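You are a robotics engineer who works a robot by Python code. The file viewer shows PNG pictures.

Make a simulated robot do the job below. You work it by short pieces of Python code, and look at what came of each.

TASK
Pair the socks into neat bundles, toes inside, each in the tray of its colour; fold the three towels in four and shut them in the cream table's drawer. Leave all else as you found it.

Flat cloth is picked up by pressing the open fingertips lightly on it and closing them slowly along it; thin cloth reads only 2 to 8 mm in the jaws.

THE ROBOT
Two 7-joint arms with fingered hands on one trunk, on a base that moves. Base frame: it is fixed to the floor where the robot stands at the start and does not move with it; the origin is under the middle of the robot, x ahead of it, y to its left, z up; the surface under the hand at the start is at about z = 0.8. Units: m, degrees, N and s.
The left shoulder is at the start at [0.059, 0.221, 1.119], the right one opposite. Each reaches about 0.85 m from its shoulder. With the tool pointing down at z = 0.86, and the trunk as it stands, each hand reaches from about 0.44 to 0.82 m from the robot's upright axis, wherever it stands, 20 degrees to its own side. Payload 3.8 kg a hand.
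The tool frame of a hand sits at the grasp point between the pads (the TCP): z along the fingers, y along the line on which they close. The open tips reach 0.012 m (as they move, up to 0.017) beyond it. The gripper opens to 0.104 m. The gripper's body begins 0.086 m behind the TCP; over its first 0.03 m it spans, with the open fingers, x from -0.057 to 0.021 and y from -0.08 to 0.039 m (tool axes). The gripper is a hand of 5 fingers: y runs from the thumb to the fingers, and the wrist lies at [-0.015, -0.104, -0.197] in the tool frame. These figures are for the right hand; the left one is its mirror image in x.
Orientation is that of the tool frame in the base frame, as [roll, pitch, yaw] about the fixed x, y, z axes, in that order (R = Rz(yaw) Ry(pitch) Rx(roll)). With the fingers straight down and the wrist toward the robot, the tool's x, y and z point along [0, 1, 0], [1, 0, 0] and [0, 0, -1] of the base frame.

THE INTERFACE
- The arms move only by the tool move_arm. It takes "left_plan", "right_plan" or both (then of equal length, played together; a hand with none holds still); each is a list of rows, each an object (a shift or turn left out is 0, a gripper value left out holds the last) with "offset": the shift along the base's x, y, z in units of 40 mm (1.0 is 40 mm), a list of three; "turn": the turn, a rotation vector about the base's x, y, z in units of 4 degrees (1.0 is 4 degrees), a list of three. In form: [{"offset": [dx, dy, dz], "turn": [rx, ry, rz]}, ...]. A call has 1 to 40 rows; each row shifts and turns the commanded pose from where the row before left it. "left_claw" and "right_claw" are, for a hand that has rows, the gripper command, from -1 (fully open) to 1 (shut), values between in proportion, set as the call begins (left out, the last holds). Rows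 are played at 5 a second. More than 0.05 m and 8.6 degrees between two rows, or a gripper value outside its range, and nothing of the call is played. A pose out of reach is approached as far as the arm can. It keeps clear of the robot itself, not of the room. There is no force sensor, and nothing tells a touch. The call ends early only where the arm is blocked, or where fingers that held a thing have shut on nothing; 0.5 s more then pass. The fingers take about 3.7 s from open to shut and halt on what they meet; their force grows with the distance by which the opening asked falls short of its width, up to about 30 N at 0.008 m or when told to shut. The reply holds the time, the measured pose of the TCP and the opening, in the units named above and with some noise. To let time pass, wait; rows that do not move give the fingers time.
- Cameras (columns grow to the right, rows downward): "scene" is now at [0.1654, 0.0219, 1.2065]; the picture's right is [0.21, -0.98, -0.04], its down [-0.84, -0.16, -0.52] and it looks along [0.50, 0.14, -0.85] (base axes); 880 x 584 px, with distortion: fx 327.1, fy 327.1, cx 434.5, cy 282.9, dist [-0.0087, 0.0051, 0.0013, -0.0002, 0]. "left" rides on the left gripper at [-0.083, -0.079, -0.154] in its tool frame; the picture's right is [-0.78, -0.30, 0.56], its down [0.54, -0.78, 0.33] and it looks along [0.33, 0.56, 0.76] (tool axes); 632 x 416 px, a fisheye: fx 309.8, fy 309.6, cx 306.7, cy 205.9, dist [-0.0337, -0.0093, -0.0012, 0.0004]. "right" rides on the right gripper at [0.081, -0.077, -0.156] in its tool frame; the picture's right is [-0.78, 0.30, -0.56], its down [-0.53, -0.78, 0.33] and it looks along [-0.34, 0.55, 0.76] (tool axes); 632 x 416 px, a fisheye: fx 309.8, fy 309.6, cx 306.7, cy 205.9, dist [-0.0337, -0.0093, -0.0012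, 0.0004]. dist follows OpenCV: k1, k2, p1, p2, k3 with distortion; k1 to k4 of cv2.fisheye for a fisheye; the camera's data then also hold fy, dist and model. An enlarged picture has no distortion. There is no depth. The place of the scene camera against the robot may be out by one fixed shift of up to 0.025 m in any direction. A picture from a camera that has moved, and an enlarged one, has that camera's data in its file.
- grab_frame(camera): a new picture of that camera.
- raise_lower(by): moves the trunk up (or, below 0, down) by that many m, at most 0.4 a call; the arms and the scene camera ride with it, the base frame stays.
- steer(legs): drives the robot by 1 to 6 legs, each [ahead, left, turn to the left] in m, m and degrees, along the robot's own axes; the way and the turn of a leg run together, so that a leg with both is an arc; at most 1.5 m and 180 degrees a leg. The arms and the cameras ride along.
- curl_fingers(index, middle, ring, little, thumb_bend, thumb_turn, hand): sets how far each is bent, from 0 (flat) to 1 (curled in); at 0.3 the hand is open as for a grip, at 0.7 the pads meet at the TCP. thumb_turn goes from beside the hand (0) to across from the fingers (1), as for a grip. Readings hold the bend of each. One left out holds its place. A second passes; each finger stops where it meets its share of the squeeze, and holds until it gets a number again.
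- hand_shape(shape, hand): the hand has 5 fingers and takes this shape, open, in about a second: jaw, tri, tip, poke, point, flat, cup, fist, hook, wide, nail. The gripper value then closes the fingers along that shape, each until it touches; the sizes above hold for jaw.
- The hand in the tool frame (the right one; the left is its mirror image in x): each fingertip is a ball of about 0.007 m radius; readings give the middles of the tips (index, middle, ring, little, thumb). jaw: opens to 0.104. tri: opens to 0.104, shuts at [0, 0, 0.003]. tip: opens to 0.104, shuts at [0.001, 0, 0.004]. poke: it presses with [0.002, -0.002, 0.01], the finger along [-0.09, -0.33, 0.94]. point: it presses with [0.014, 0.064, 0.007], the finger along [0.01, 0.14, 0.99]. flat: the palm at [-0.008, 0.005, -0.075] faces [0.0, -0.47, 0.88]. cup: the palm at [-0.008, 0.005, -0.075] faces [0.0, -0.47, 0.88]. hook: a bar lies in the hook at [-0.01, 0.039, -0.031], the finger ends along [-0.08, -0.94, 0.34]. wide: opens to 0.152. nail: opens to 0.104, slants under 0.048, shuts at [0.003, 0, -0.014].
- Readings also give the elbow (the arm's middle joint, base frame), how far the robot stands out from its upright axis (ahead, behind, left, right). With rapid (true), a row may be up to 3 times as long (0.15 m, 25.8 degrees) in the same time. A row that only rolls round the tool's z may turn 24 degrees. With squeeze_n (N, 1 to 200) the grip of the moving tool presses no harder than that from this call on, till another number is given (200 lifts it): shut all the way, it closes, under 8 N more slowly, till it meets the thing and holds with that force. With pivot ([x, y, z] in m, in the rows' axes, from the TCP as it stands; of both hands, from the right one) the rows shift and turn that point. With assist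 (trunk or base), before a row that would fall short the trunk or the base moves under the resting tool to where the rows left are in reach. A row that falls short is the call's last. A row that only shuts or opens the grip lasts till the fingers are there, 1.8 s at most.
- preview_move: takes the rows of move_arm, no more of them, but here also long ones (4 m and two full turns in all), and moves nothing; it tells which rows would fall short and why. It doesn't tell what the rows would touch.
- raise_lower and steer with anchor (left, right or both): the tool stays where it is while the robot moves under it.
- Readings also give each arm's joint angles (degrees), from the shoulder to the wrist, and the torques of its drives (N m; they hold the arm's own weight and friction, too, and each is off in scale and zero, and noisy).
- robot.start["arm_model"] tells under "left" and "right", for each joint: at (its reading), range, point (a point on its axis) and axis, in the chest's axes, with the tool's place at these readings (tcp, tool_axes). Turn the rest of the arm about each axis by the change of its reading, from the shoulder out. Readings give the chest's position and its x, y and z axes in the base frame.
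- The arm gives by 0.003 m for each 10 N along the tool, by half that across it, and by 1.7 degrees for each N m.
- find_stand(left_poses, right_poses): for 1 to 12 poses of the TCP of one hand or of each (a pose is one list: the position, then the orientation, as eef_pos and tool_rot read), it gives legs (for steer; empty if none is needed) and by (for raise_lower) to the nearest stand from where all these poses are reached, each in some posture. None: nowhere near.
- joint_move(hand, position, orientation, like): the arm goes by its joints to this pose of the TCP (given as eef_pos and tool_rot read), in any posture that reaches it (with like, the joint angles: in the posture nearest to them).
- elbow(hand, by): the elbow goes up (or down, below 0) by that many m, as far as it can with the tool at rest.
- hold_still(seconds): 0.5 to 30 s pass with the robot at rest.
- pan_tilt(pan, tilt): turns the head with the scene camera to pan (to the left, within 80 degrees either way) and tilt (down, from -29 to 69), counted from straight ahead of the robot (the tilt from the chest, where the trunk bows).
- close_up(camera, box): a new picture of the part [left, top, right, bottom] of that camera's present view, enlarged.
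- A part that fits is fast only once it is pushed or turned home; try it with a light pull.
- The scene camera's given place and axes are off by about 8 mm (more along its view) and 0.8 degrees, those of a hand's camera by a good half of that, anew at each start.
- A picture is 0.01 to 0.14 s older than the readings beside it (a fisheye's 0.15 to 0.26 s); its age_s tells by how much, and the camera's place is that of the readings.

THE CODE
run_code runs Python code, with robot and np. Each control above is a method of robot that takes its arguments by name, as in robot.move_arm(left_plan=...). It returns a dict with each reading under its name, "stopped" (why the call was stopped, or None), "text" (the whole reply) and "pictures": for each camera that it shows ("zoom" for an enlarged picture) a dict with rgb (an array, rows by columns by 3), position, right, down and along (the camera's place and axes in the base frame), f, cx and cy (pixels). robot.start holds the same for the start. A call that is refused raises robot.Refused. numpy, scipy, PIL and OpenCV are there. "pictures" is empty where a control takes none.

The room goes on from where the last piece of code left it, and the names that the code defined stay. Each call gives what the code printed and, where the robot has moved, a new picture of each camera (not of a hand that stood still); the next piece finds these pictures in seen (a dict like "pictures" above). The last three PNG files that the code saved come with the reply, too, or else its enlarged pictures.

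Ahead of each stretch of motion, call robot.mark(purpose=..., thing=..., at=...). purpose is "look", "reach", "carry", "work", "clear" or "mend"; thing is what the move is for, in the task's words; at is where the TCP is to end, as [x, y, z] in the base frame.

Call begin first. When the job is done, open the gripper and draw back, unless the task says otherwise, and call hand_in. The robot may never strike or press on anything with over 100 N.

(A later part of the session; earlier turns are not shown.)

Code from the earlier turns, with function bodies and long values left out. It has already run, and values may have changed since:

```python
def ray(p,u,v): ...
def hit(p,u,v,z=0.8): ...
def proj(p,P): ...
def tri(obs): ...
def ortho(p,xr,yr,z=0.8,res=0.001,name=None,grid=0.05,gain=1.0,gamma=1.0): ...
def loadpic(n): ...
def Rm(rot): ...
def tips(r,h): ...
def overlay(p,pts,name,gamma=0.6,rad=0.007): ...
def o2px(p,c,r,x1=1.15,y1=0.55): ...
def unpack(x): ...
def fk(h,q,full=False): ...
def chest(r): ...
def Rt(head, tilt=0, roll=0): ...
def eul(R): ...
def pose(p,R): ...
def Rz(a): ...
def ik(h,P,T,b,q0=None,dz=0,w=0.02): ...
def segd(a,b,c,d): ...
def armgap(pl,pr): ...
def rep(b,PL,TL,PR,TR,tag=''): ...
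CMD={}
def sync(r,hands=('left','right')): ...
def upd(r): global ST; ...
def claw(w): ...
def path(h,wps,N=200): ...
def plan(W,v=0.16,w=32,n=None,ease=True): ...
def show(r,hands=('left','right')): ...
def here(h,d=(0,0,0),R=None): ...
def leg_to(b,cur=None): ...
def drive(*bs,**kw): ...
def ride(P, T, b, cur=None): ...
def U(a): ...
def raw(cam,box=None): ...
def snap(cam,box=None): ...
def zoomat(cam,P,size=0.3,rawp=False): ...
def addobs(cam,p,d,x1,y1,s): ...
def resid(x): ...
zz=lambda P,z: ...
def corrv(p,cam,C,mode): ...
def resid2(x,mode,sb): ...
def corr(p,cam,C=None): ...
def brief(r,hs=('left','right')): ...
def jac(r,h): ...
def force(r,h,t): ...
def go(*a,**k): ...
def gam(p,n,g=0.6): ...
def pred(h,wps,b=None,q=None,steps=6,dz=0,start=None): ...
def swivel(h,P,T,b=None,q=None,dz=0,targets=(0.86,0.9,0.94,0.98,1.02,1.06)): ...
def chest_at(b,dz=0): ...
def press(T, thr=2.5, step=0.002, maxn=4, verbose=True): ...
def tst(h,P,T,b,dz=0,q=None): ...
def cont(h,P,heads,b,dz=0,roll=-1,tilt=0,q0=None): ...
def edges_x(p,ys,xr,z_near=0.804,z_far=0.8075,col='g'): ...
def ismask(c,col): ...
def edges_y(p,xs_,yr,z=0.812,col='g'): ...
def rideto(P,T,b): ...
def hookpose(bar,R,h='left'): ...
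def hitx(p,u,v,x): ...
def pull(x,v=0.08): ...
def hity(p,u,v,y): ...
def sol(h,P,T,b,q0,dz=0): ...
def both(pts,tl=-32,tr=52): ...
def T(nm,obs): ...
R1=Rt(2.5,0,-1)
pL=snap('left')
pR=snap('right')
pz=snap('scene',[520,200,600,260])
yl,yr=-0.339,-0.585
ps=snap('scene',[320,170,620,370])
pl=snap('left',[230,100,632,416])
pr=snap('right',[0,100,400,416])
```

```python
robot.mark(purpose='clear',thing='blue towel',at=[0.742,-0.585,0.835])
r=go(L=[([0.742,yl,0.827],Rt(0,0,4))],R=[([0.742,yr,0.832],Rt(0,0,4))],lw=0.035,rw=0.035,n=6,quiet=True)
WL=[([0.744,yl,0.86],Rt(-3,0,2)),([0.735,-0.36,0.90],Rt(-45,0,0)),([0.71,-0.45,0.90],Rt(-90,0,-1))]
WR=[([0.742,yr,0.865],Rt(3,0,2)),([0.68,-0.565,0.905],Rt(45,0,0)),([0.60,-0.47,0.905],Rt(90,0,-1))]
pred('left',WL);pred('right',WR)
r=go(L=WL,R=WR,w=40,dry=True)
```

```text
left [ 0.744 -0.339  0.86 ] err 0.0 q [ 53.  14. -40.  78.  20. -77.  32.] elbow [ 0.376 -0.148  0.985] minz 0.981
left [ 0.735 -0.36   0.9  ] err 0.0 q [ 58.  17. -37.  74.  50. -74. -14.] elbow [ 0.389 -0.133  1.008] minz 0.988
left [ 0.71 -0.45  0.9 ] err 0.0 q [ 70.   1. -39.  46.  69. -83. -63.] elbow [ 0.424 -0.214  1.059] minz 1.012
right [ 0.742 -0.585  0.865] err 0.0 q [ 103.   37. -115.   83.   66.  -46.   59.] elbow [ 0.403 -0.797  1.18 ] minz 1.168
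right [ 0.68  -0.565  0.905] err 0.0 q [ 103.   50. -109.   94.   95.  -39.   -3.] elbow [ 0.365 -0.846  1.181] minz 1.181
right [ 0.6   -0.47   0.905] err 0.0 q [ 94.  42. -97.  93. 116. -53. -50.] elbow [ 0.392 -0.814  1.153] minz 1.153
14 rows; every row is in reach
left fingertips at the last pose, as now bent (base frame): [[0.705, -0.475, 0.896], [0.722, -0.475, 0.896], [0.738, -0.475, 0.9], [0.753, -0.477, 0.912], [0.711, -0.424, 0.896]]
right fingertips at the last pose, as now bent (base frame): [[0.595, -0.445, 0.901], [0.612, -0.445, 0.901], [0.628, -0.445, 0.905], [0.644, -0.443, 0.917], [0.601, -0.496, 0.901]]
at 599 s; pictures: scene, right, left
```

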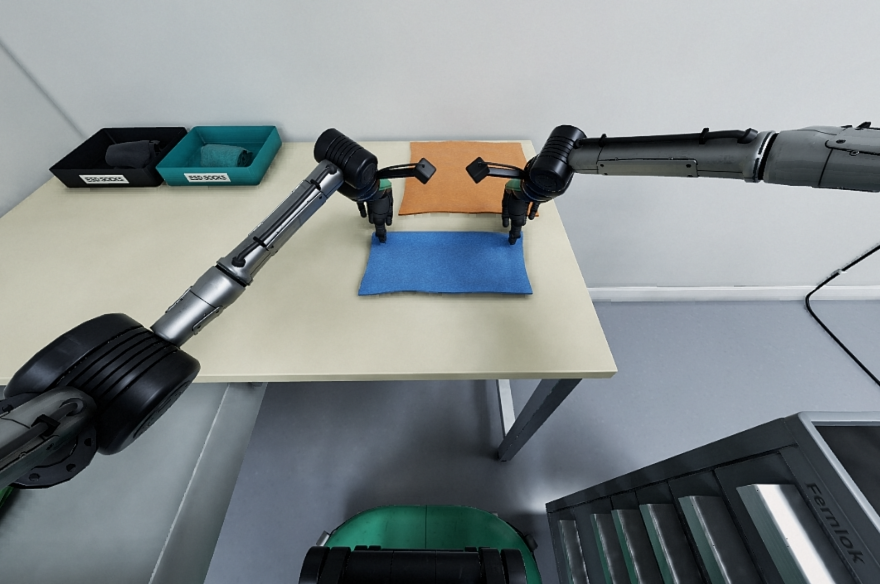

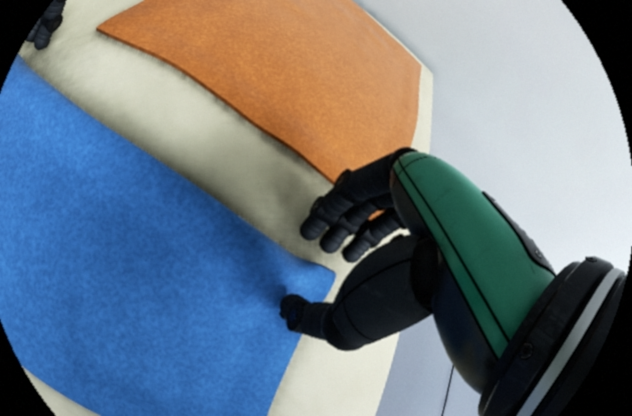

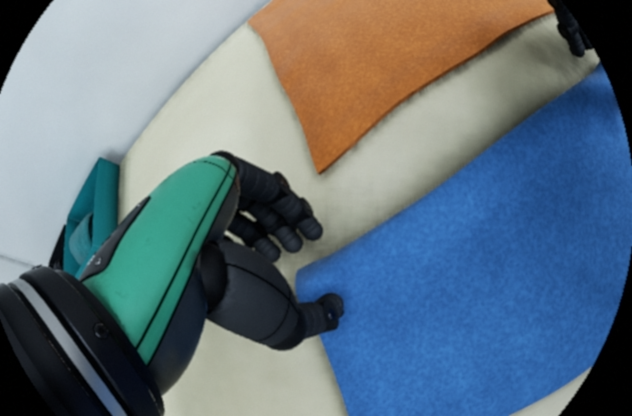

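```python
ps=snap('scene',[340,205,550,320]); 
_=ortho(ps,(0.54,0.79),(-0.66,-0.26),z=0.812,res=0.0005,name='a.png',gamma=0.7)
pl=snap('left',[250,60,632,416]);pr=snap('right',[0,60,380,416])
_=ortho(snap('left'),(0.54,0.79),(-0.66,-0.26),z=0.812,res=0.0005,name='b.png',gamma=0.7)
_=ortho(snap('right'),(0.54,0.79),(-0.66,-0.26),z=0.812,res=0.0005,name='c.png',gamma=0.7)
```

```text
at 599 s; pictures: a.png, b.png, c.png
```

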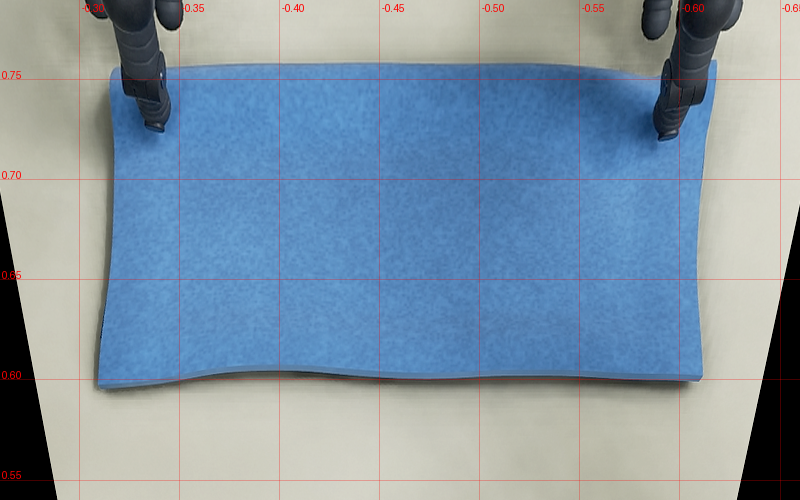

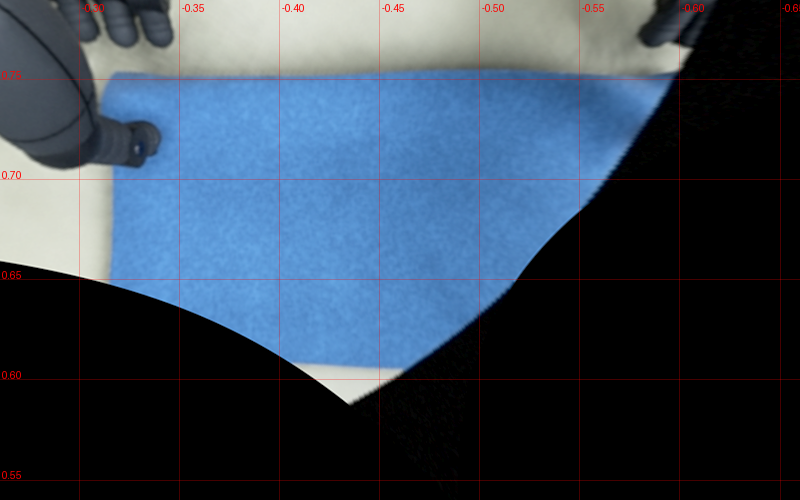

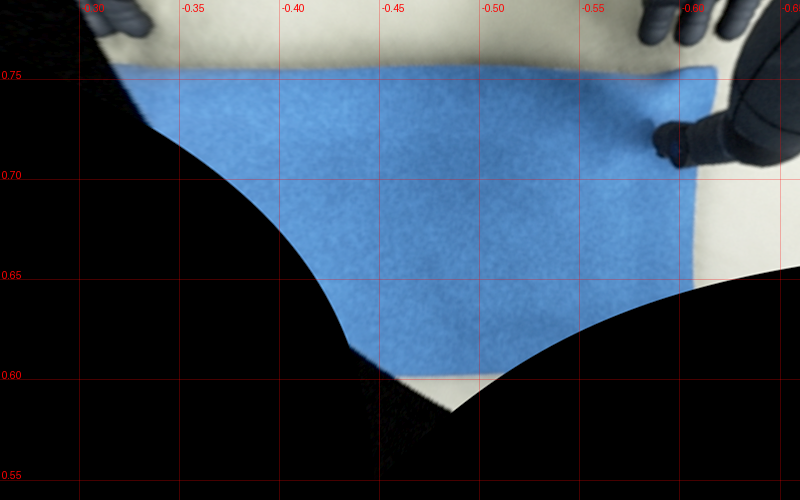

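```python
RL2=Rt(-92,0,-1);RR2=Rt(88,0,-1)
WL=[([0.744,yl,0.86],Rt(-3,0,2)),([0.738,-0.365,0.89],Rt(-45,0,0)),([0.727,-0.46,0.865],RL2),([0.727,-0.466,0.812],RL2)]
WR=[([0.742,yr,0.865],Rt(3,0,2)),([0.685,-0.565,0.895],Rt(45,0,0)),([0.622,-0.467,0.87],RR2),([0.622,-0.461,0.817],RR2)]
pred('left',WL);pred('right',WR)
r=go(L=WL,R=WR,w=40,dry=True)
gam(snap('scene',[352,270,402,303]),'a',0.5);gam(snap('scene',[492,270,542,303]),'b',0.5)
```

```text
left [ 0.744 -0.339  0.86 ] err 0.0 q [ 53.  14. -40.  78.  20. -77.  32.] elbow [ 0.376 -0.148  0.985] minz 0.981
left [ 0.738 -0.365  0.89 ] err 0.0 q [ 58.  16. -38.  73.  49. -72. -15.] elbow [ 0.389 -0.138  1.007] minz 0.987
left [ 0.727 -0.46   0.865] err 0.1 q [ 80.  -9. -37.  16.  69. -77. -79.] elbow [ 0.432 -0.265  1.106] minz 1.012
left [ 0.727 -0.466  0.812] err 8.4 q [ 77. -11. -37.  11.  70. -70. -84.] elbow [ 0.426 -0.274  1.093] minz 1.093
right [ 0.742 -0.585  0.865] err 0.0 q [ 103.   37. -115.   83.   66.  -46.   59.] elbow [ 0.403 -0.797  1.18 ] minz 1.168
right [ 0.685 -0.565  0.895] err 0.0 q [ 101.   49. -108.   92.   95.  -38.   -4.] elbow [ 0.368 -0.843  1.176] minz 1.176
right [ 0.622 -0.467  0.87 ] err 0.0 q [ 90.  38. -97.  86. 115. -51. -52.] elbow [ 0.401 -0.798  1.135] minz 1.135
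right [ 0.622 -0.461  0.817] err 0.0 q [ 85.  35. -99.  81. 115. -47. -56.] elbow [ 0.404 -0.785  1.11 ] minz 1.110
16 rows; left hand would fall short: row 15, 16 (row 15: the arm is stretched; short by 0.023 m and 0.0 degrees; the last pose is in reach with the trunk moved by -0.15 m; with assist the robot looks for a place from which the rows are in reach)
left fingertips at the last pose, as now bent (base frame): [[0.721, -0.491, 0.808], [0.738, -0.491, 0.808], [0.754, -0.492, 0.812], [0.769, -0.494, 0.824], [0.728, -0.44, 0.808]]
right fingertips at the last pose, as now bent (base frame): [[0.618, -0.436, 0.813], [0.635, -0.436, 0.813], [0.651, -0.437, 0.817], [0.667, -0.436, 0.829], [0.622, -0.487, 0.813]]
at 599 s; pictures: scene, a.png, b.png
```

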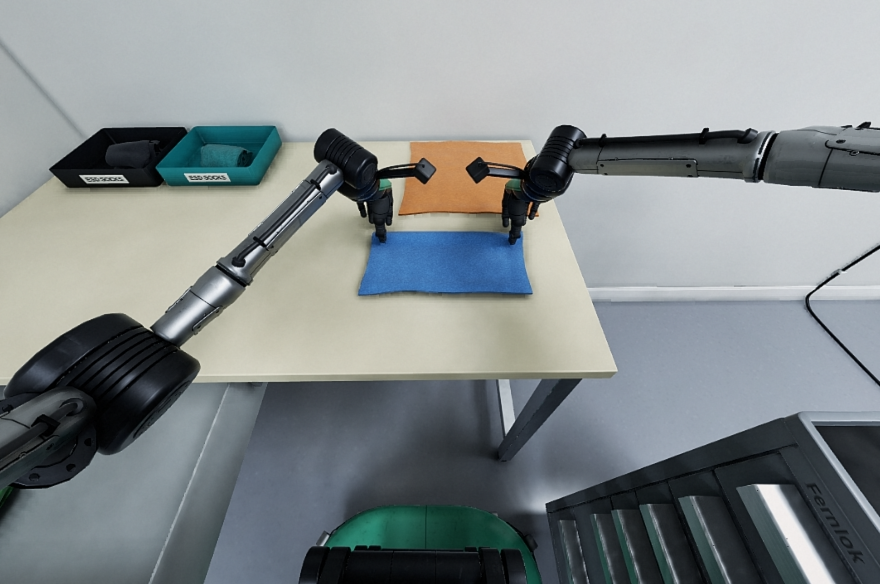

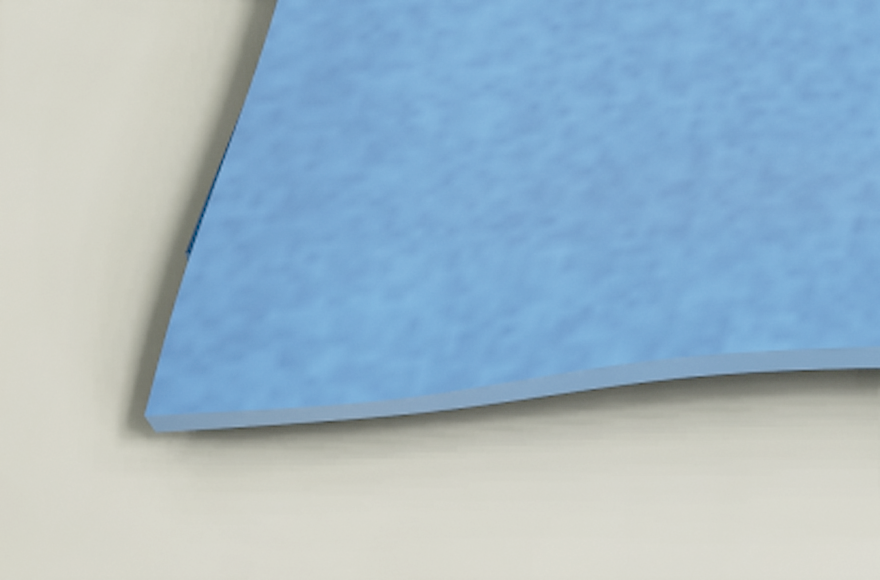

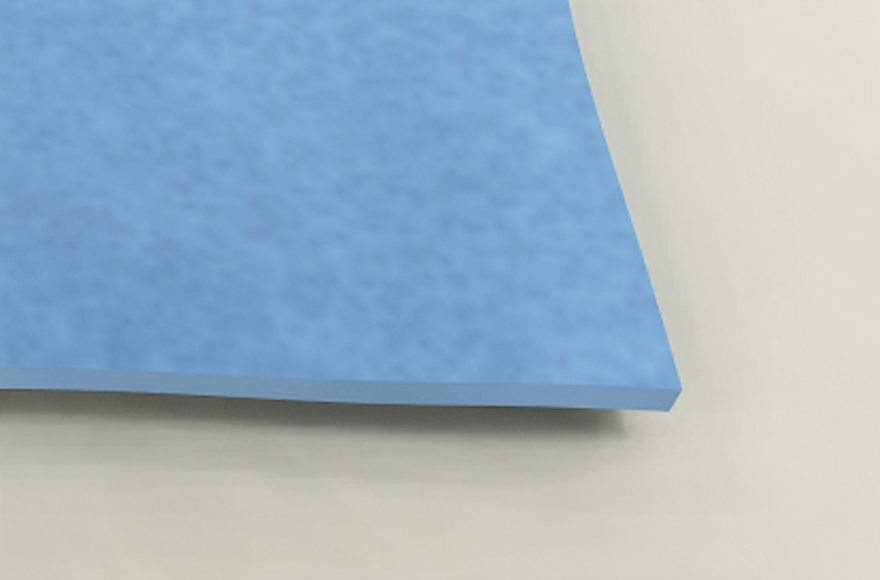

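```python
robot.mark(purpose='reach',thing='blue towel',at=[0.632,-0.461,0.875])
d=0.06
WL=[([0.743,yl,0.855],Rt(-3,0,2)),([0.715,-0.365,0.885],Rt(-45,0,0)),([0.733-d,-0.465,0.87],RL2)]
WR=[([0.741,yr,0.86],Rt(3,0,2)),([0.655,-0.565,0.89],Rt(45,0,0)),([0.632-d,-0.462,0.875],RR2)]
r=go(L=WL,R=WR,w=42,v=0.2,lw=0.052,rw=0.052,quiet=True)
if not r['stopped']:
    r=drive((0.107+d,-0.4235,0.2))
_=ortho(snap('scene'),(0.54,0.79),(-0.66,-0.26),z=0.812,res=0.0005,name='a.png',gamma=0.7)
_=ortho(snap('left'),(0.54,0.79),(-0.66,-0.26),z=0.812,res=0.0005,name='b.png',gamma=0.7)
_=ortho(snap('right'),(0.54,0.79),(-0.66,-0.26),z=0.812,res=0.0005,name='c.png',gamma=0.7)
```

```text
t 604.5 stopped None base [0.1686, -0.4217, 0.7] chest [0.1727, -0.4217, 1.1722]
  left [0.733, -0.4645, 0.8701] err mm [0. 0. 0.] deg [0. 0. 0.] w 0.0512 elb [0.4678, -0.1941, 1.025] q [63.6, 5.0, -44.0, 58.1, 70.9, -80.7, -58.4]
     tq [16.94, -2.05, 4.18, 5.96, 0.9, 0.31, 0.11] bend [0.5, 0.5, 0.5, 0.5, 0.5, 1.0] tipz [0.866  0.8667 0.8708 0.8825 0.8667]
  right [0.632, -0.4621, 0.8748] err mm [0. 0. 0.] deg [0. 0. 0.] w 0.0505 elb [0.4462, -0.8201, 1.1539] q [95.2, 43.1, -103.7, 99.5, 112.6, -45.0, -44.4]
     tq [16.26, 0.3, 8.12, 1.94, 0.18, 0.44, -0.13] bend [0.5, 0.5, 0.5, 0.5, 0.52, 1.0] tipz [0.8713 0.8714 0.8751 0.8871 0.872 ]
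at 604 s; pictures: scene, right, left, a.png, b.png, c.png
```

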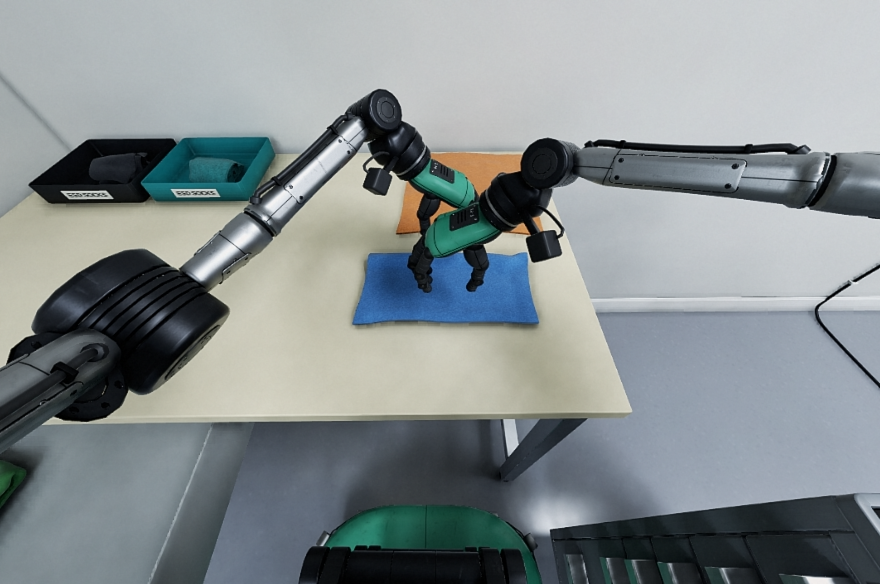

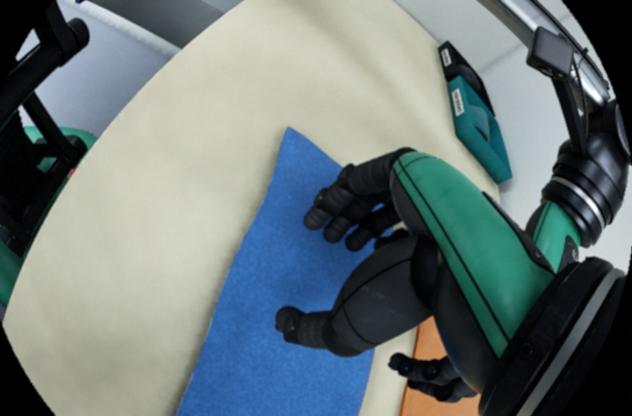

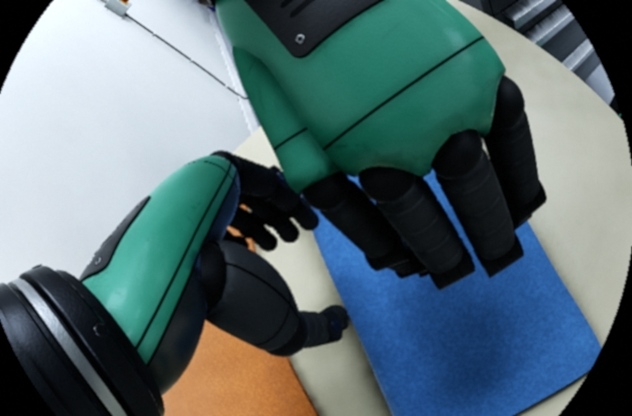

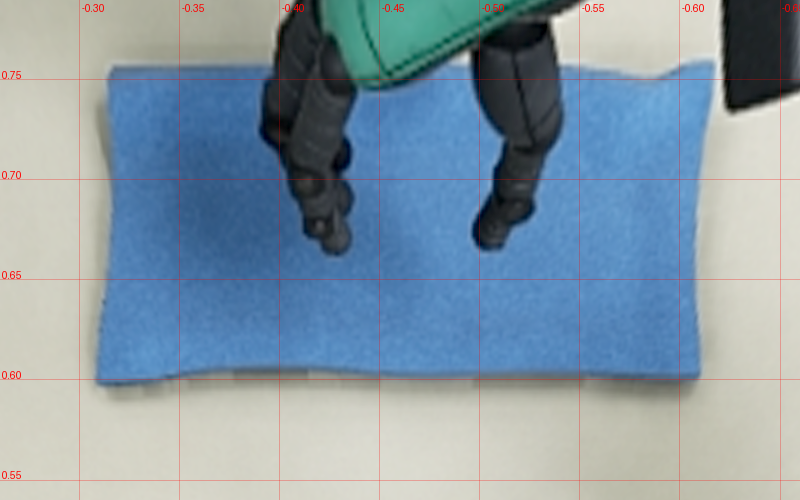

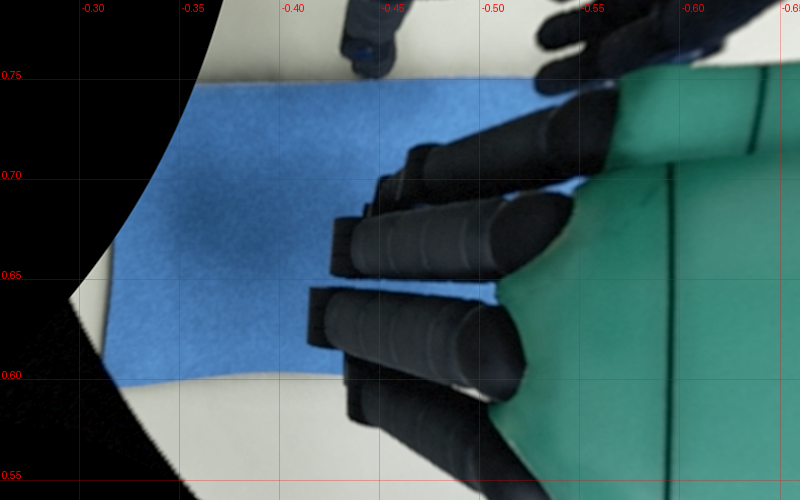

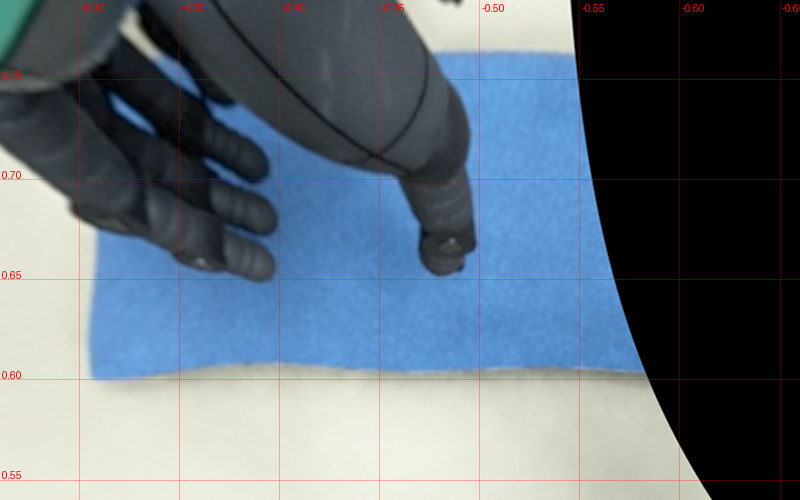

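```python
PL=np.array([0.731,-0.4655]);PR=np.array([0.631,-0.458])
robot.mark(purpose='reach',thing='blue towel',at=[0.631,-0.458,0.818])
r=go(L=[([*PL,0.832],RL2)],R=[([*PR,0.837],RR2)],v=0.1,quiet=True,ease=False)
r=press({'left':([*PL,0.813],RL2),'right':([*PR,0.8185],RR2)},thr=2.8,maxn=3)
brief(r,['left','right'])
pl=snap('left',[200,150,450,400]); gam(pl,'b',0.7)
pr=snap('right',[180,150,430,400]); gam(pr,'c',0.7)
```

```text
press {'left': (0.813, 6.7, 2.9), 'right': (0.8185, 3.5, 2.3)}
l cmdz 0.8130 z 0.8159 rot [-0.  -0.3 -0. ] w 0.0515 tq [13.21, -1.65, 1.81, 4.71, 0.4, 0.02, 0.1] tipz [0.0039, 0.004, 0.0, -0.0116, 0.0029]
r cmdz 0.8185 z 0.8208 rot [-0.  -0.3 -0.1] w 0.0508 tq [14.43, 0.17, 5.91, 2.65, -0.1, 0.23, -0.16] tipz [0.004, 0.0045, 0.0003, -0.0117, 0.0023]
at 606 s; pictures: scene, right, left, b.png, c.png
```

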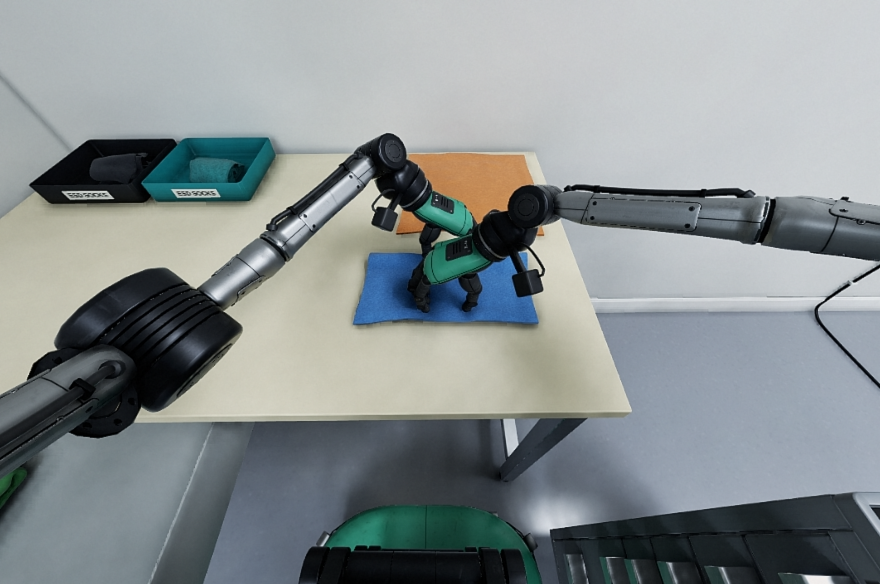

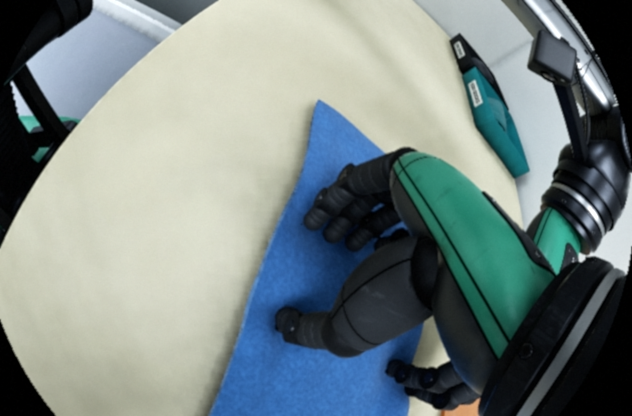

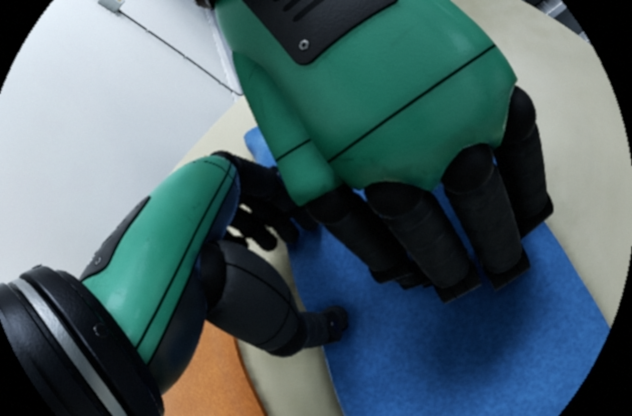

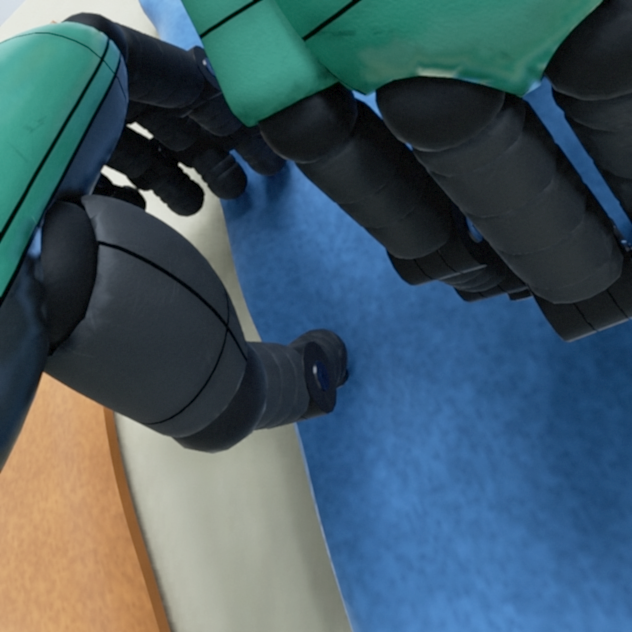

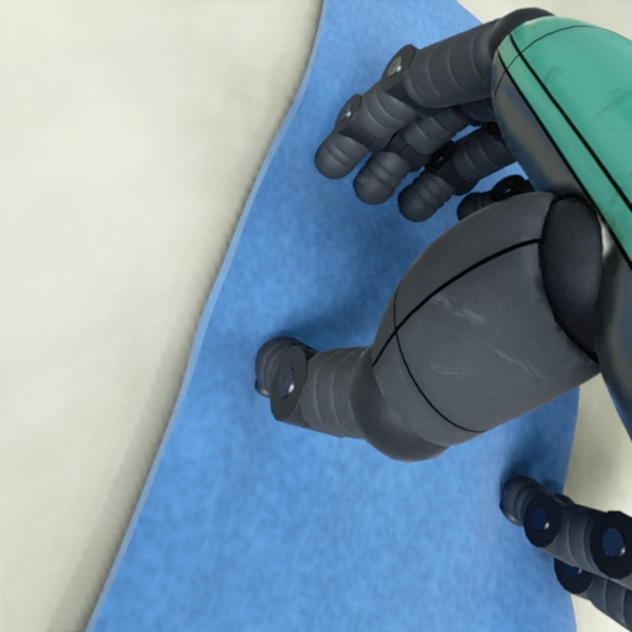

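```python
r=go(L=[here('left',[0,0,0.001])],R=[here('right',[0,0,0.0])],lw=0,rw=0,n=12,quiet=True)
brief(r,['left','right'])
pl=snap('left',[200,150,450,400]); gam(pl,'b',0.6)
pr=snap('right',[180,150,430,400]); gam(pr,'c',0.6)
ps=snap('scene',[350,220,550,350]); gam(ps,'a',0.7)
```

```text
l cmdz 0.8140 z 0.8167 rot [-0.  -0.2 -0.1] w 0.0 tq [14.01, -0.29, 2.46, 3.99, -0.19, 0.45, -0.04] tipz [0.0038, 0.0049, -0.0005, -0.0117, 0.0029]
r cmdz 0.8185 z 0.8218 rot [-0.  -0.4 -0.1] w 0.0 tq [13.47, 0.34, 5.37, 2.42, 0.01, -0.25, -0.1] tipz [0.0039, 0.0052, 0.0009, -0.0117, 0.003]
at 611 s; pictures: scene, right, left, b.png, c.png, a.png
```

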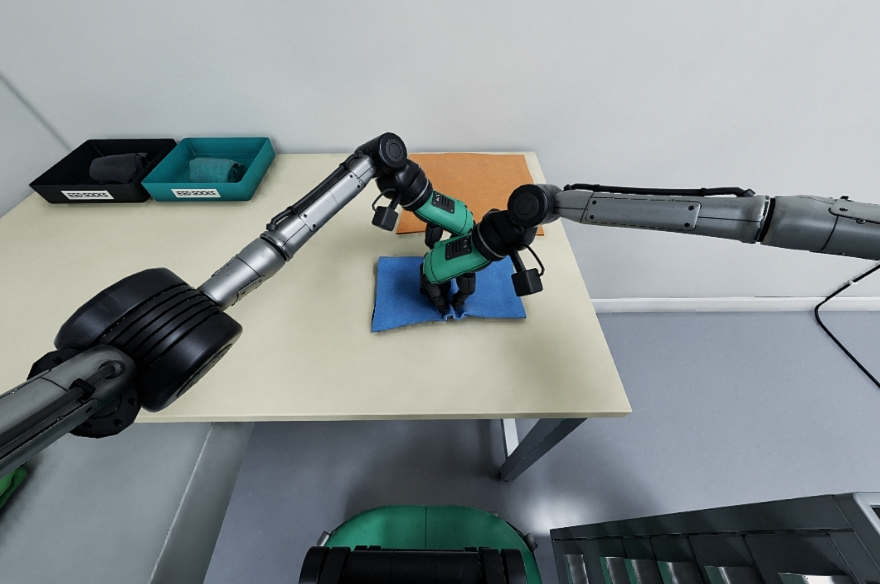

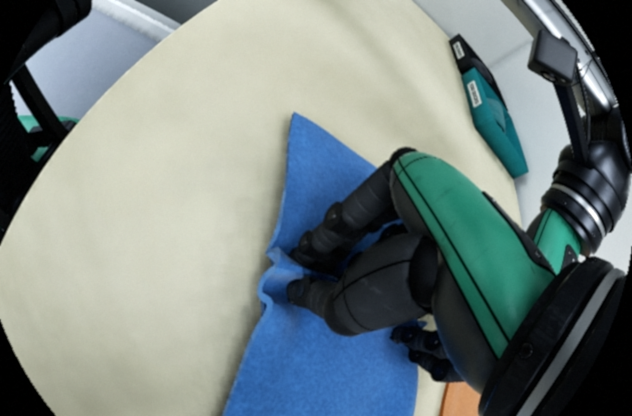

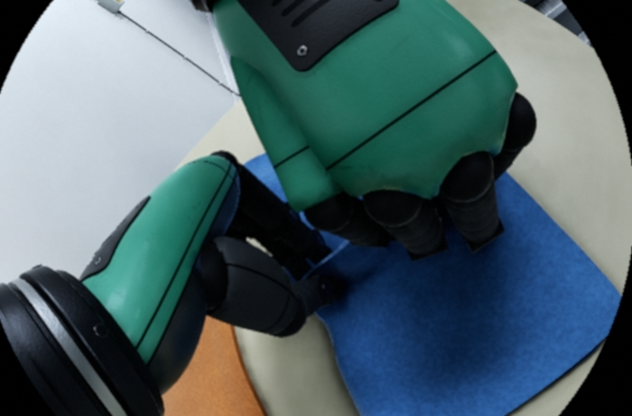

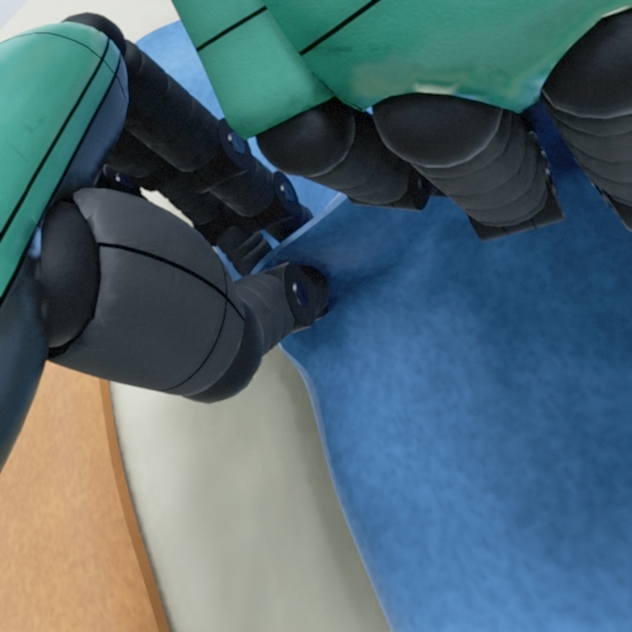

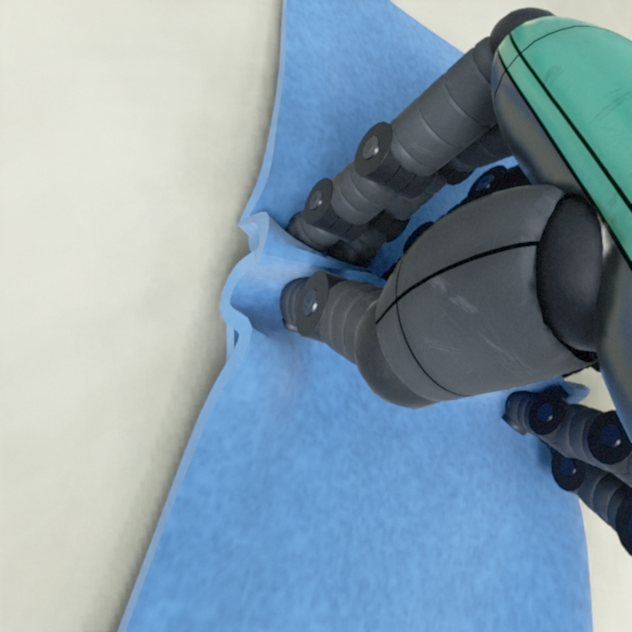

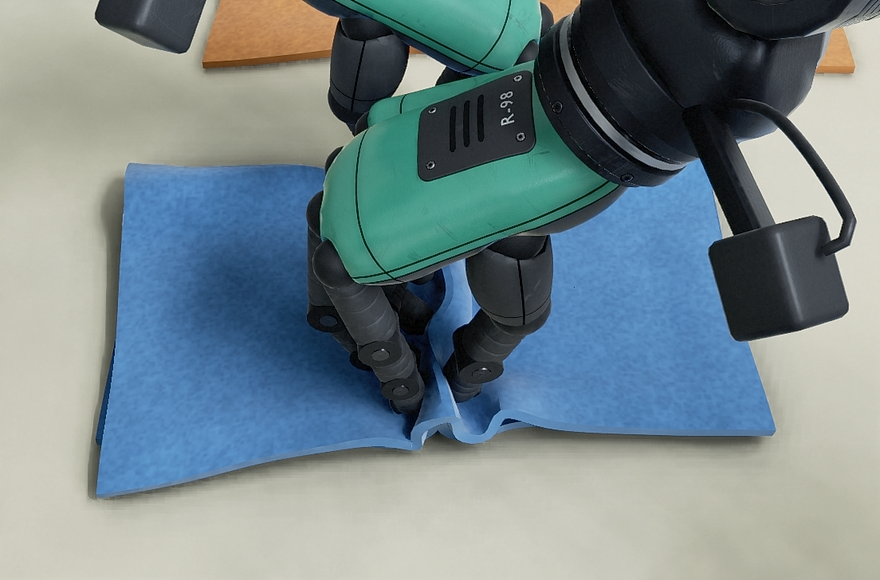

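```python
robot.mark(purpose='work',thing='blue towel',at=[0.625,-0.455,0.995])
RL3=Rt(-90,0,-1);RR3=Rt(90,0,-1)
r=go(L=[([0.731,-0.465,0.86],RL2),([0.726,-0.458,0.99],RL3)],R=[([0.630,-0.458,0.865],RR2),([0.624,-0.456,0.995],RR3)],v=0.09)
ps=snap('scene',[340,170,560,340]); gam(ps,'a',0.7)
pl=snap('left',[230,170,530,416]); gam(pl,'b',0.6)
pr=snap('right',[130,170,430,416]); gam(pr,'c',0.6)
```

```text
t 614.3 stopped None base [0.1686, -0.4217, 0.7] chest [0.1729, -0.4218, 1.1721]
  left [0.7261, -0.458, 0.9898] err mm [ 0.1  0.  -0.2] deg [ 0.   0.1 -0.1] w 0.0 elb [0.485, -0.186, 1.061] q [71.0, 6.3, -39.3, 66.7, 72.3, -91.2, -46.3]
     tq [17.6, -0.96, 4.82, 4.86, 0.39, 0.62, -0.01] bend [0.69, 0.71, 0.72, 0.72, 0.65, 1.0] tipz [0.9856 0.9849 0.9902 1.0015 0.9866]
  right [0.6245, -0.456, 0.9944] err mm [ 0.5  0.  -0.6] deg [ 0.  -0.1  0.1] w 0.0 elb [0.44, -0.826, 1.199] q [105.5, 44.7, -96.8, 102.9, 118.9, -56.6, -39.5]
     tq [15.47, -1.18, 7.96, 1.18, 0.5, 0.04, -0.09] bend [0.7, 0.7, 0.71, 0.72, 0.65, 1.0] tipz [0.9905 0.9893 0.9939 1.0062 0.9911]
at 615 s; pictures: scene, right, left, a.png, b.png, c.png
```

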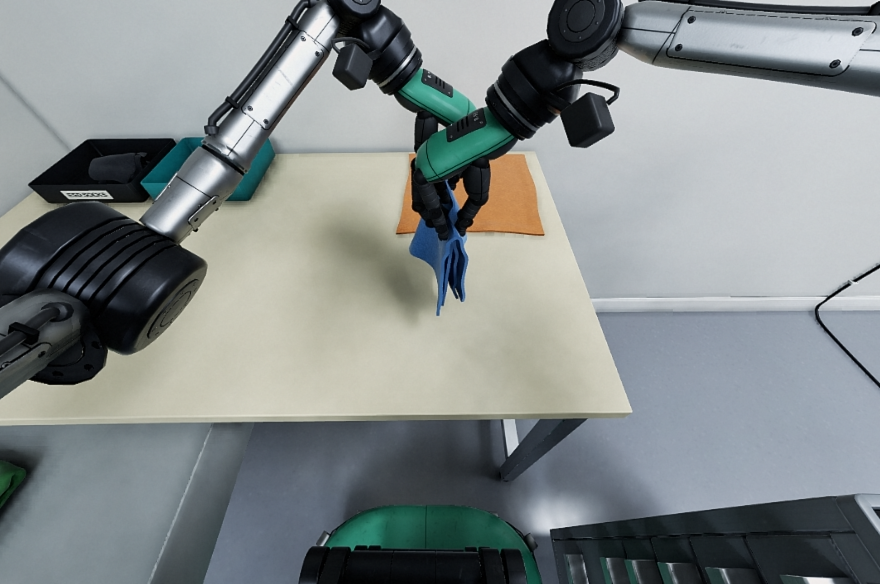

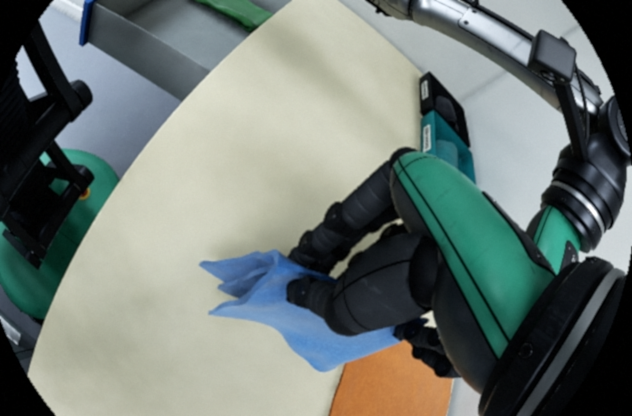

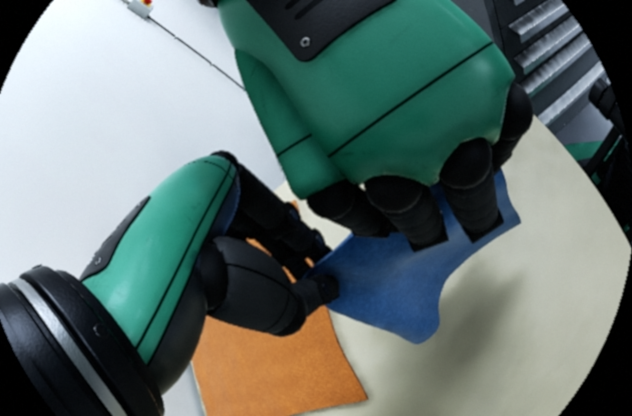

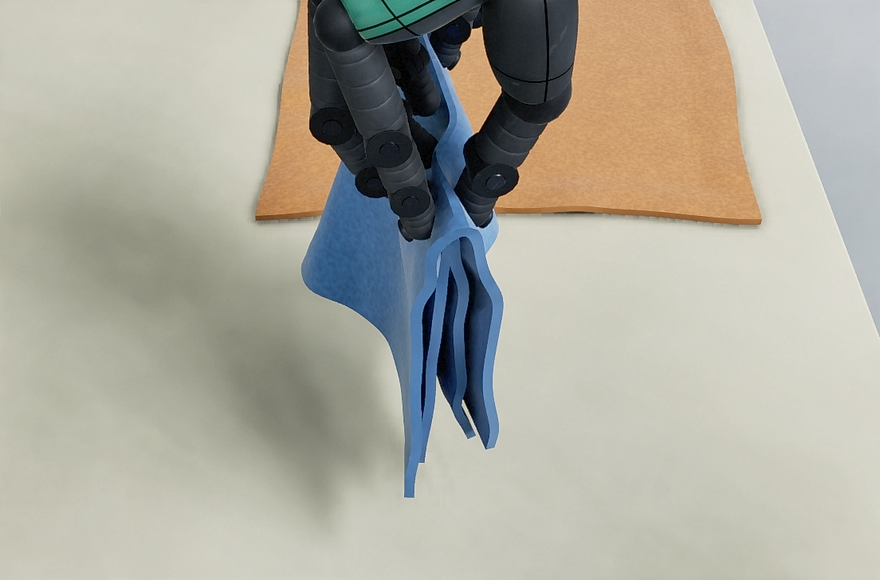

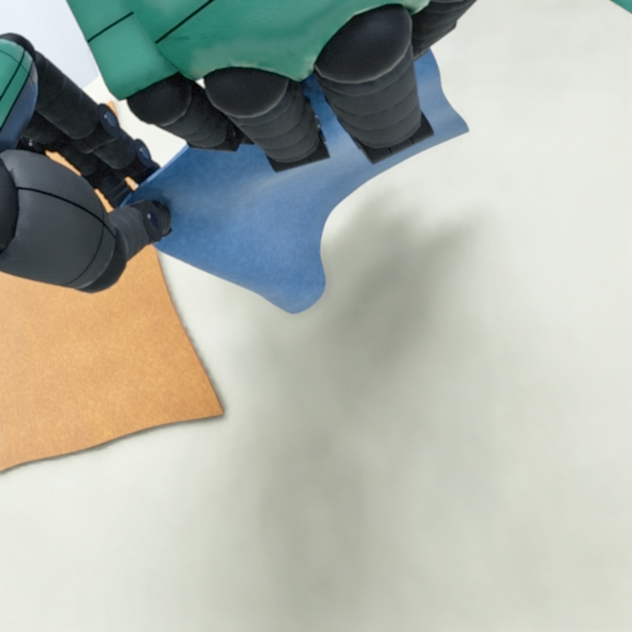

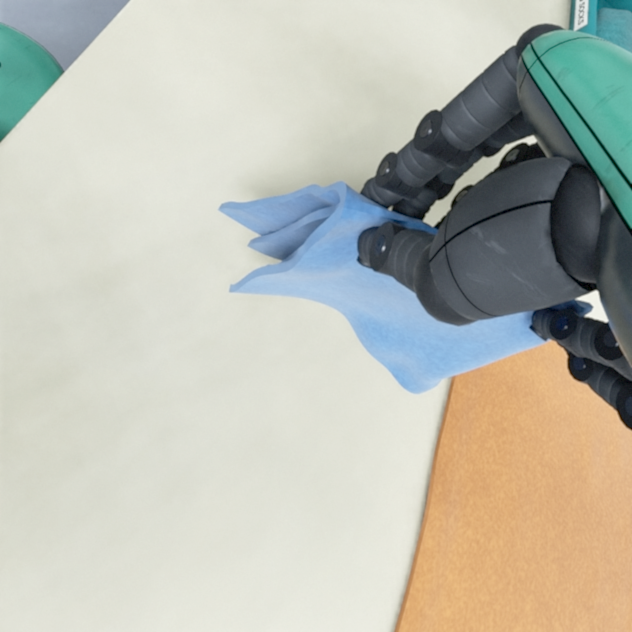

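```python
T('left outer corner',[(ps,409,497),(pl,467,130),(pr,219,208)])
T('left inner corner',[(ps,422,462),(pr,249,243)])
T('right outer corner',[(ps,492,447),(pr,230,291)])
T('left spine end',[(ps,303,277),(pl,300,314)])
for y in (-0.47,-0.49,-0.51,-0.53): print(y,np.round(hity(pr,415,393,y),3), np.round(proj(ps,hity(pr,415,393,y))))
print(np.round(proj(ps,[CMD['left'][0],CMD['right'][0]])))
```

```text
left outer corner [ 0.584 -0.449  0.863] [2.8 0.4 3. ]
left inner corner [ 0.614 -0.455  0.846] [3. 3.]
right outer corner [ 0.614 -0.487  0.857] [2.7 2.7]
left spine end [ 0.716 -0.398  0.859] [0.7 0.7]
-0.47 [ 0.908 -0.47   0.662] [[428. 275.]]
-0.49 [ 0.788 -0.49   0.821] [[473. 233.]]
-0.51 [ 0.668 -0.51   0.98 ] [[560. 151.]]
-0.53 [ 0.548 -0.53   1.139] [[790. -65.]]
[[426.  42.]
 [425. 198.]]
at 615 s; pictures: none, as the robot has not moved
```

```python
BD=(-0.19,-0.05,0)
def opp(pts,xn=0.225,sp=0.102,dzl=-0.005):
    # pts: (y, z_right, lean) lean>0: tool z toward +y ; left hand far, right hand near
    return ([([xn+sp,y-0.002,z+dzl],Rt(-90,0,-1+a)) for y,z,a in pts],[([xn,y,z],Rt(90,0,-1-a)) for y,z,a in pts])
WL,WR=opp([(0.12,0.93,8),(0.235,0.83,15),(0.215,0.795,18),(0.16,0.78,18),(0.10,0.735,16),(0.05,0.69,12)])
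sl=rideto(*CMD['left'],BD);sr=rideto(*CMD['right'],BD);print(sl[0],sr[0])
pred('left',WL,b=BD,start=sl);pred('right',WR,b=BD,start=sr)
```

```text
[ 0.3669 -0.0931  0.99  ] [ 0.2649 -0.0899  0.995 ]
left [0.327 0.118 0.925] err 0.0 q [ 54.  34. -32.  88.  77. -98. -55.] elbow [0.059 0.319 1.017] minz 1.017
left [0.327 0.233 0.825] err 0.0 q [ 46.  42. -32.  79.  74. -92. -72.] elbow [0.021 0.354 1.009] minz 1.009
left [0.327 0.213 0.79 ] err 0.0 q [ 45.  39. -36.  78.  69. -89. -70.] elbow [0.024 0.34  0.997] minz 0.997
left [0.327 0.158 0.775] err 0.0 q [ 46.  34. -39.  79.  65. -87. -65.] elbow [0.034 0.316 0.985] minz 0.985
left [0.327 0.098 0.73 ] err 0.0 q [ 45.  26. -42.  73.  62. -80. -65.] elbow [0.041 0.28  0.968] minz 0.968
left [0.327 0.048 0.685] err 0.0 q [ 44.  19. -44.  63.  61. -73. -68.] elbow [0.045 0.243 0.955] minz 0.955
right [0.225 0.12  0.93 ] err 0.0 q [  99.   15. -102.   93.  108.  -34.  -22.] elbow [ 0.141 -0.322  1.172] minz 1.172
right [0.225 0.235 0.83 ] err 0.0 q [  80.   -6. -101.   66.  107.  -26.  -36.] elbow [ 0.126 -0.216  1.08 ] minz 1.080
right [0.225 0.215 0.795] err 0.0 q [ 73.  -2. -98.  66. 109. -24. -46.] elbow [ 0.117 -0.237  1.046] minz 1.046
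right [0.225 0.16  0.78 ] err 0.0 q [ 72.   9. -98.  75. 109. -24. -49.] elbow [ 0.115 -0.288  1.039] minz 1.039
right [0.225 0.1   0.735] err 0.0 q [ 67.  16. -97.  77. 110. -25. -58.] elbow [ 0.099 -0.327  1.019] minz 1.019
right [0.225 0.05  0.69 ] err 0.0 q [ 63.  20. -98.  76. 111. -27. -63.] elbow [ 0.087 -0.346  1.008] minz 1.008
at 615 s; pictures: none, as the robot has not moved
```

```python
robot.mark(purpose='carry',thing='blue towel',at=[0.265,-0.09,0.995])
r=drive((-0.16,-0.42,0),BD)
ps=snap('scene',[100,160,560,464]); gam(ps,'a',0.7)
```

```text
t 619.7 stopped None base [-0.1852, -0.044, -0.4] chest [-0.1811, -0.0494, 1.1722]
  left [0.3716, -0.0913, 0.989] err mm [0. 0. 0.] deg [0. 0. 0.] w 0.0 elb [0.132, 0.185, 1.0611] q [70.9, 6.3, -39.3, 66.7, 72.3, -91.2, -46.3]
     tq [17.9, -0.76, 4.76, 4.9, 0.45, 0.45, 0.04] bend [0.69, 0.71, 0.72, 0.72, 0.65, 1.0] tipz [0.9848 0.9841 0.9894 1.0007 0.9859]
  right [0.2703, -0.0881, 0.9945] err mm [0. 0. 0.] deg [0. 0. 0.] w 0.0 elb [0.0822, -0.4541, 1.1992] q [105.6, 44.6, -96.8, 102.8, 118.9, -56.7, -39.5]
     tq [15.33, -0.53, 8.27, 1.52, 0.53, 0.23, -0.12] bend [0.7, 0.7, 0.71, 0.72, 0.65, 1.0] tipz [0.9907 0.9894 0.9939 1.0062 0.9912]
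at 620 s; pictures: scene, right, left, a.png
```

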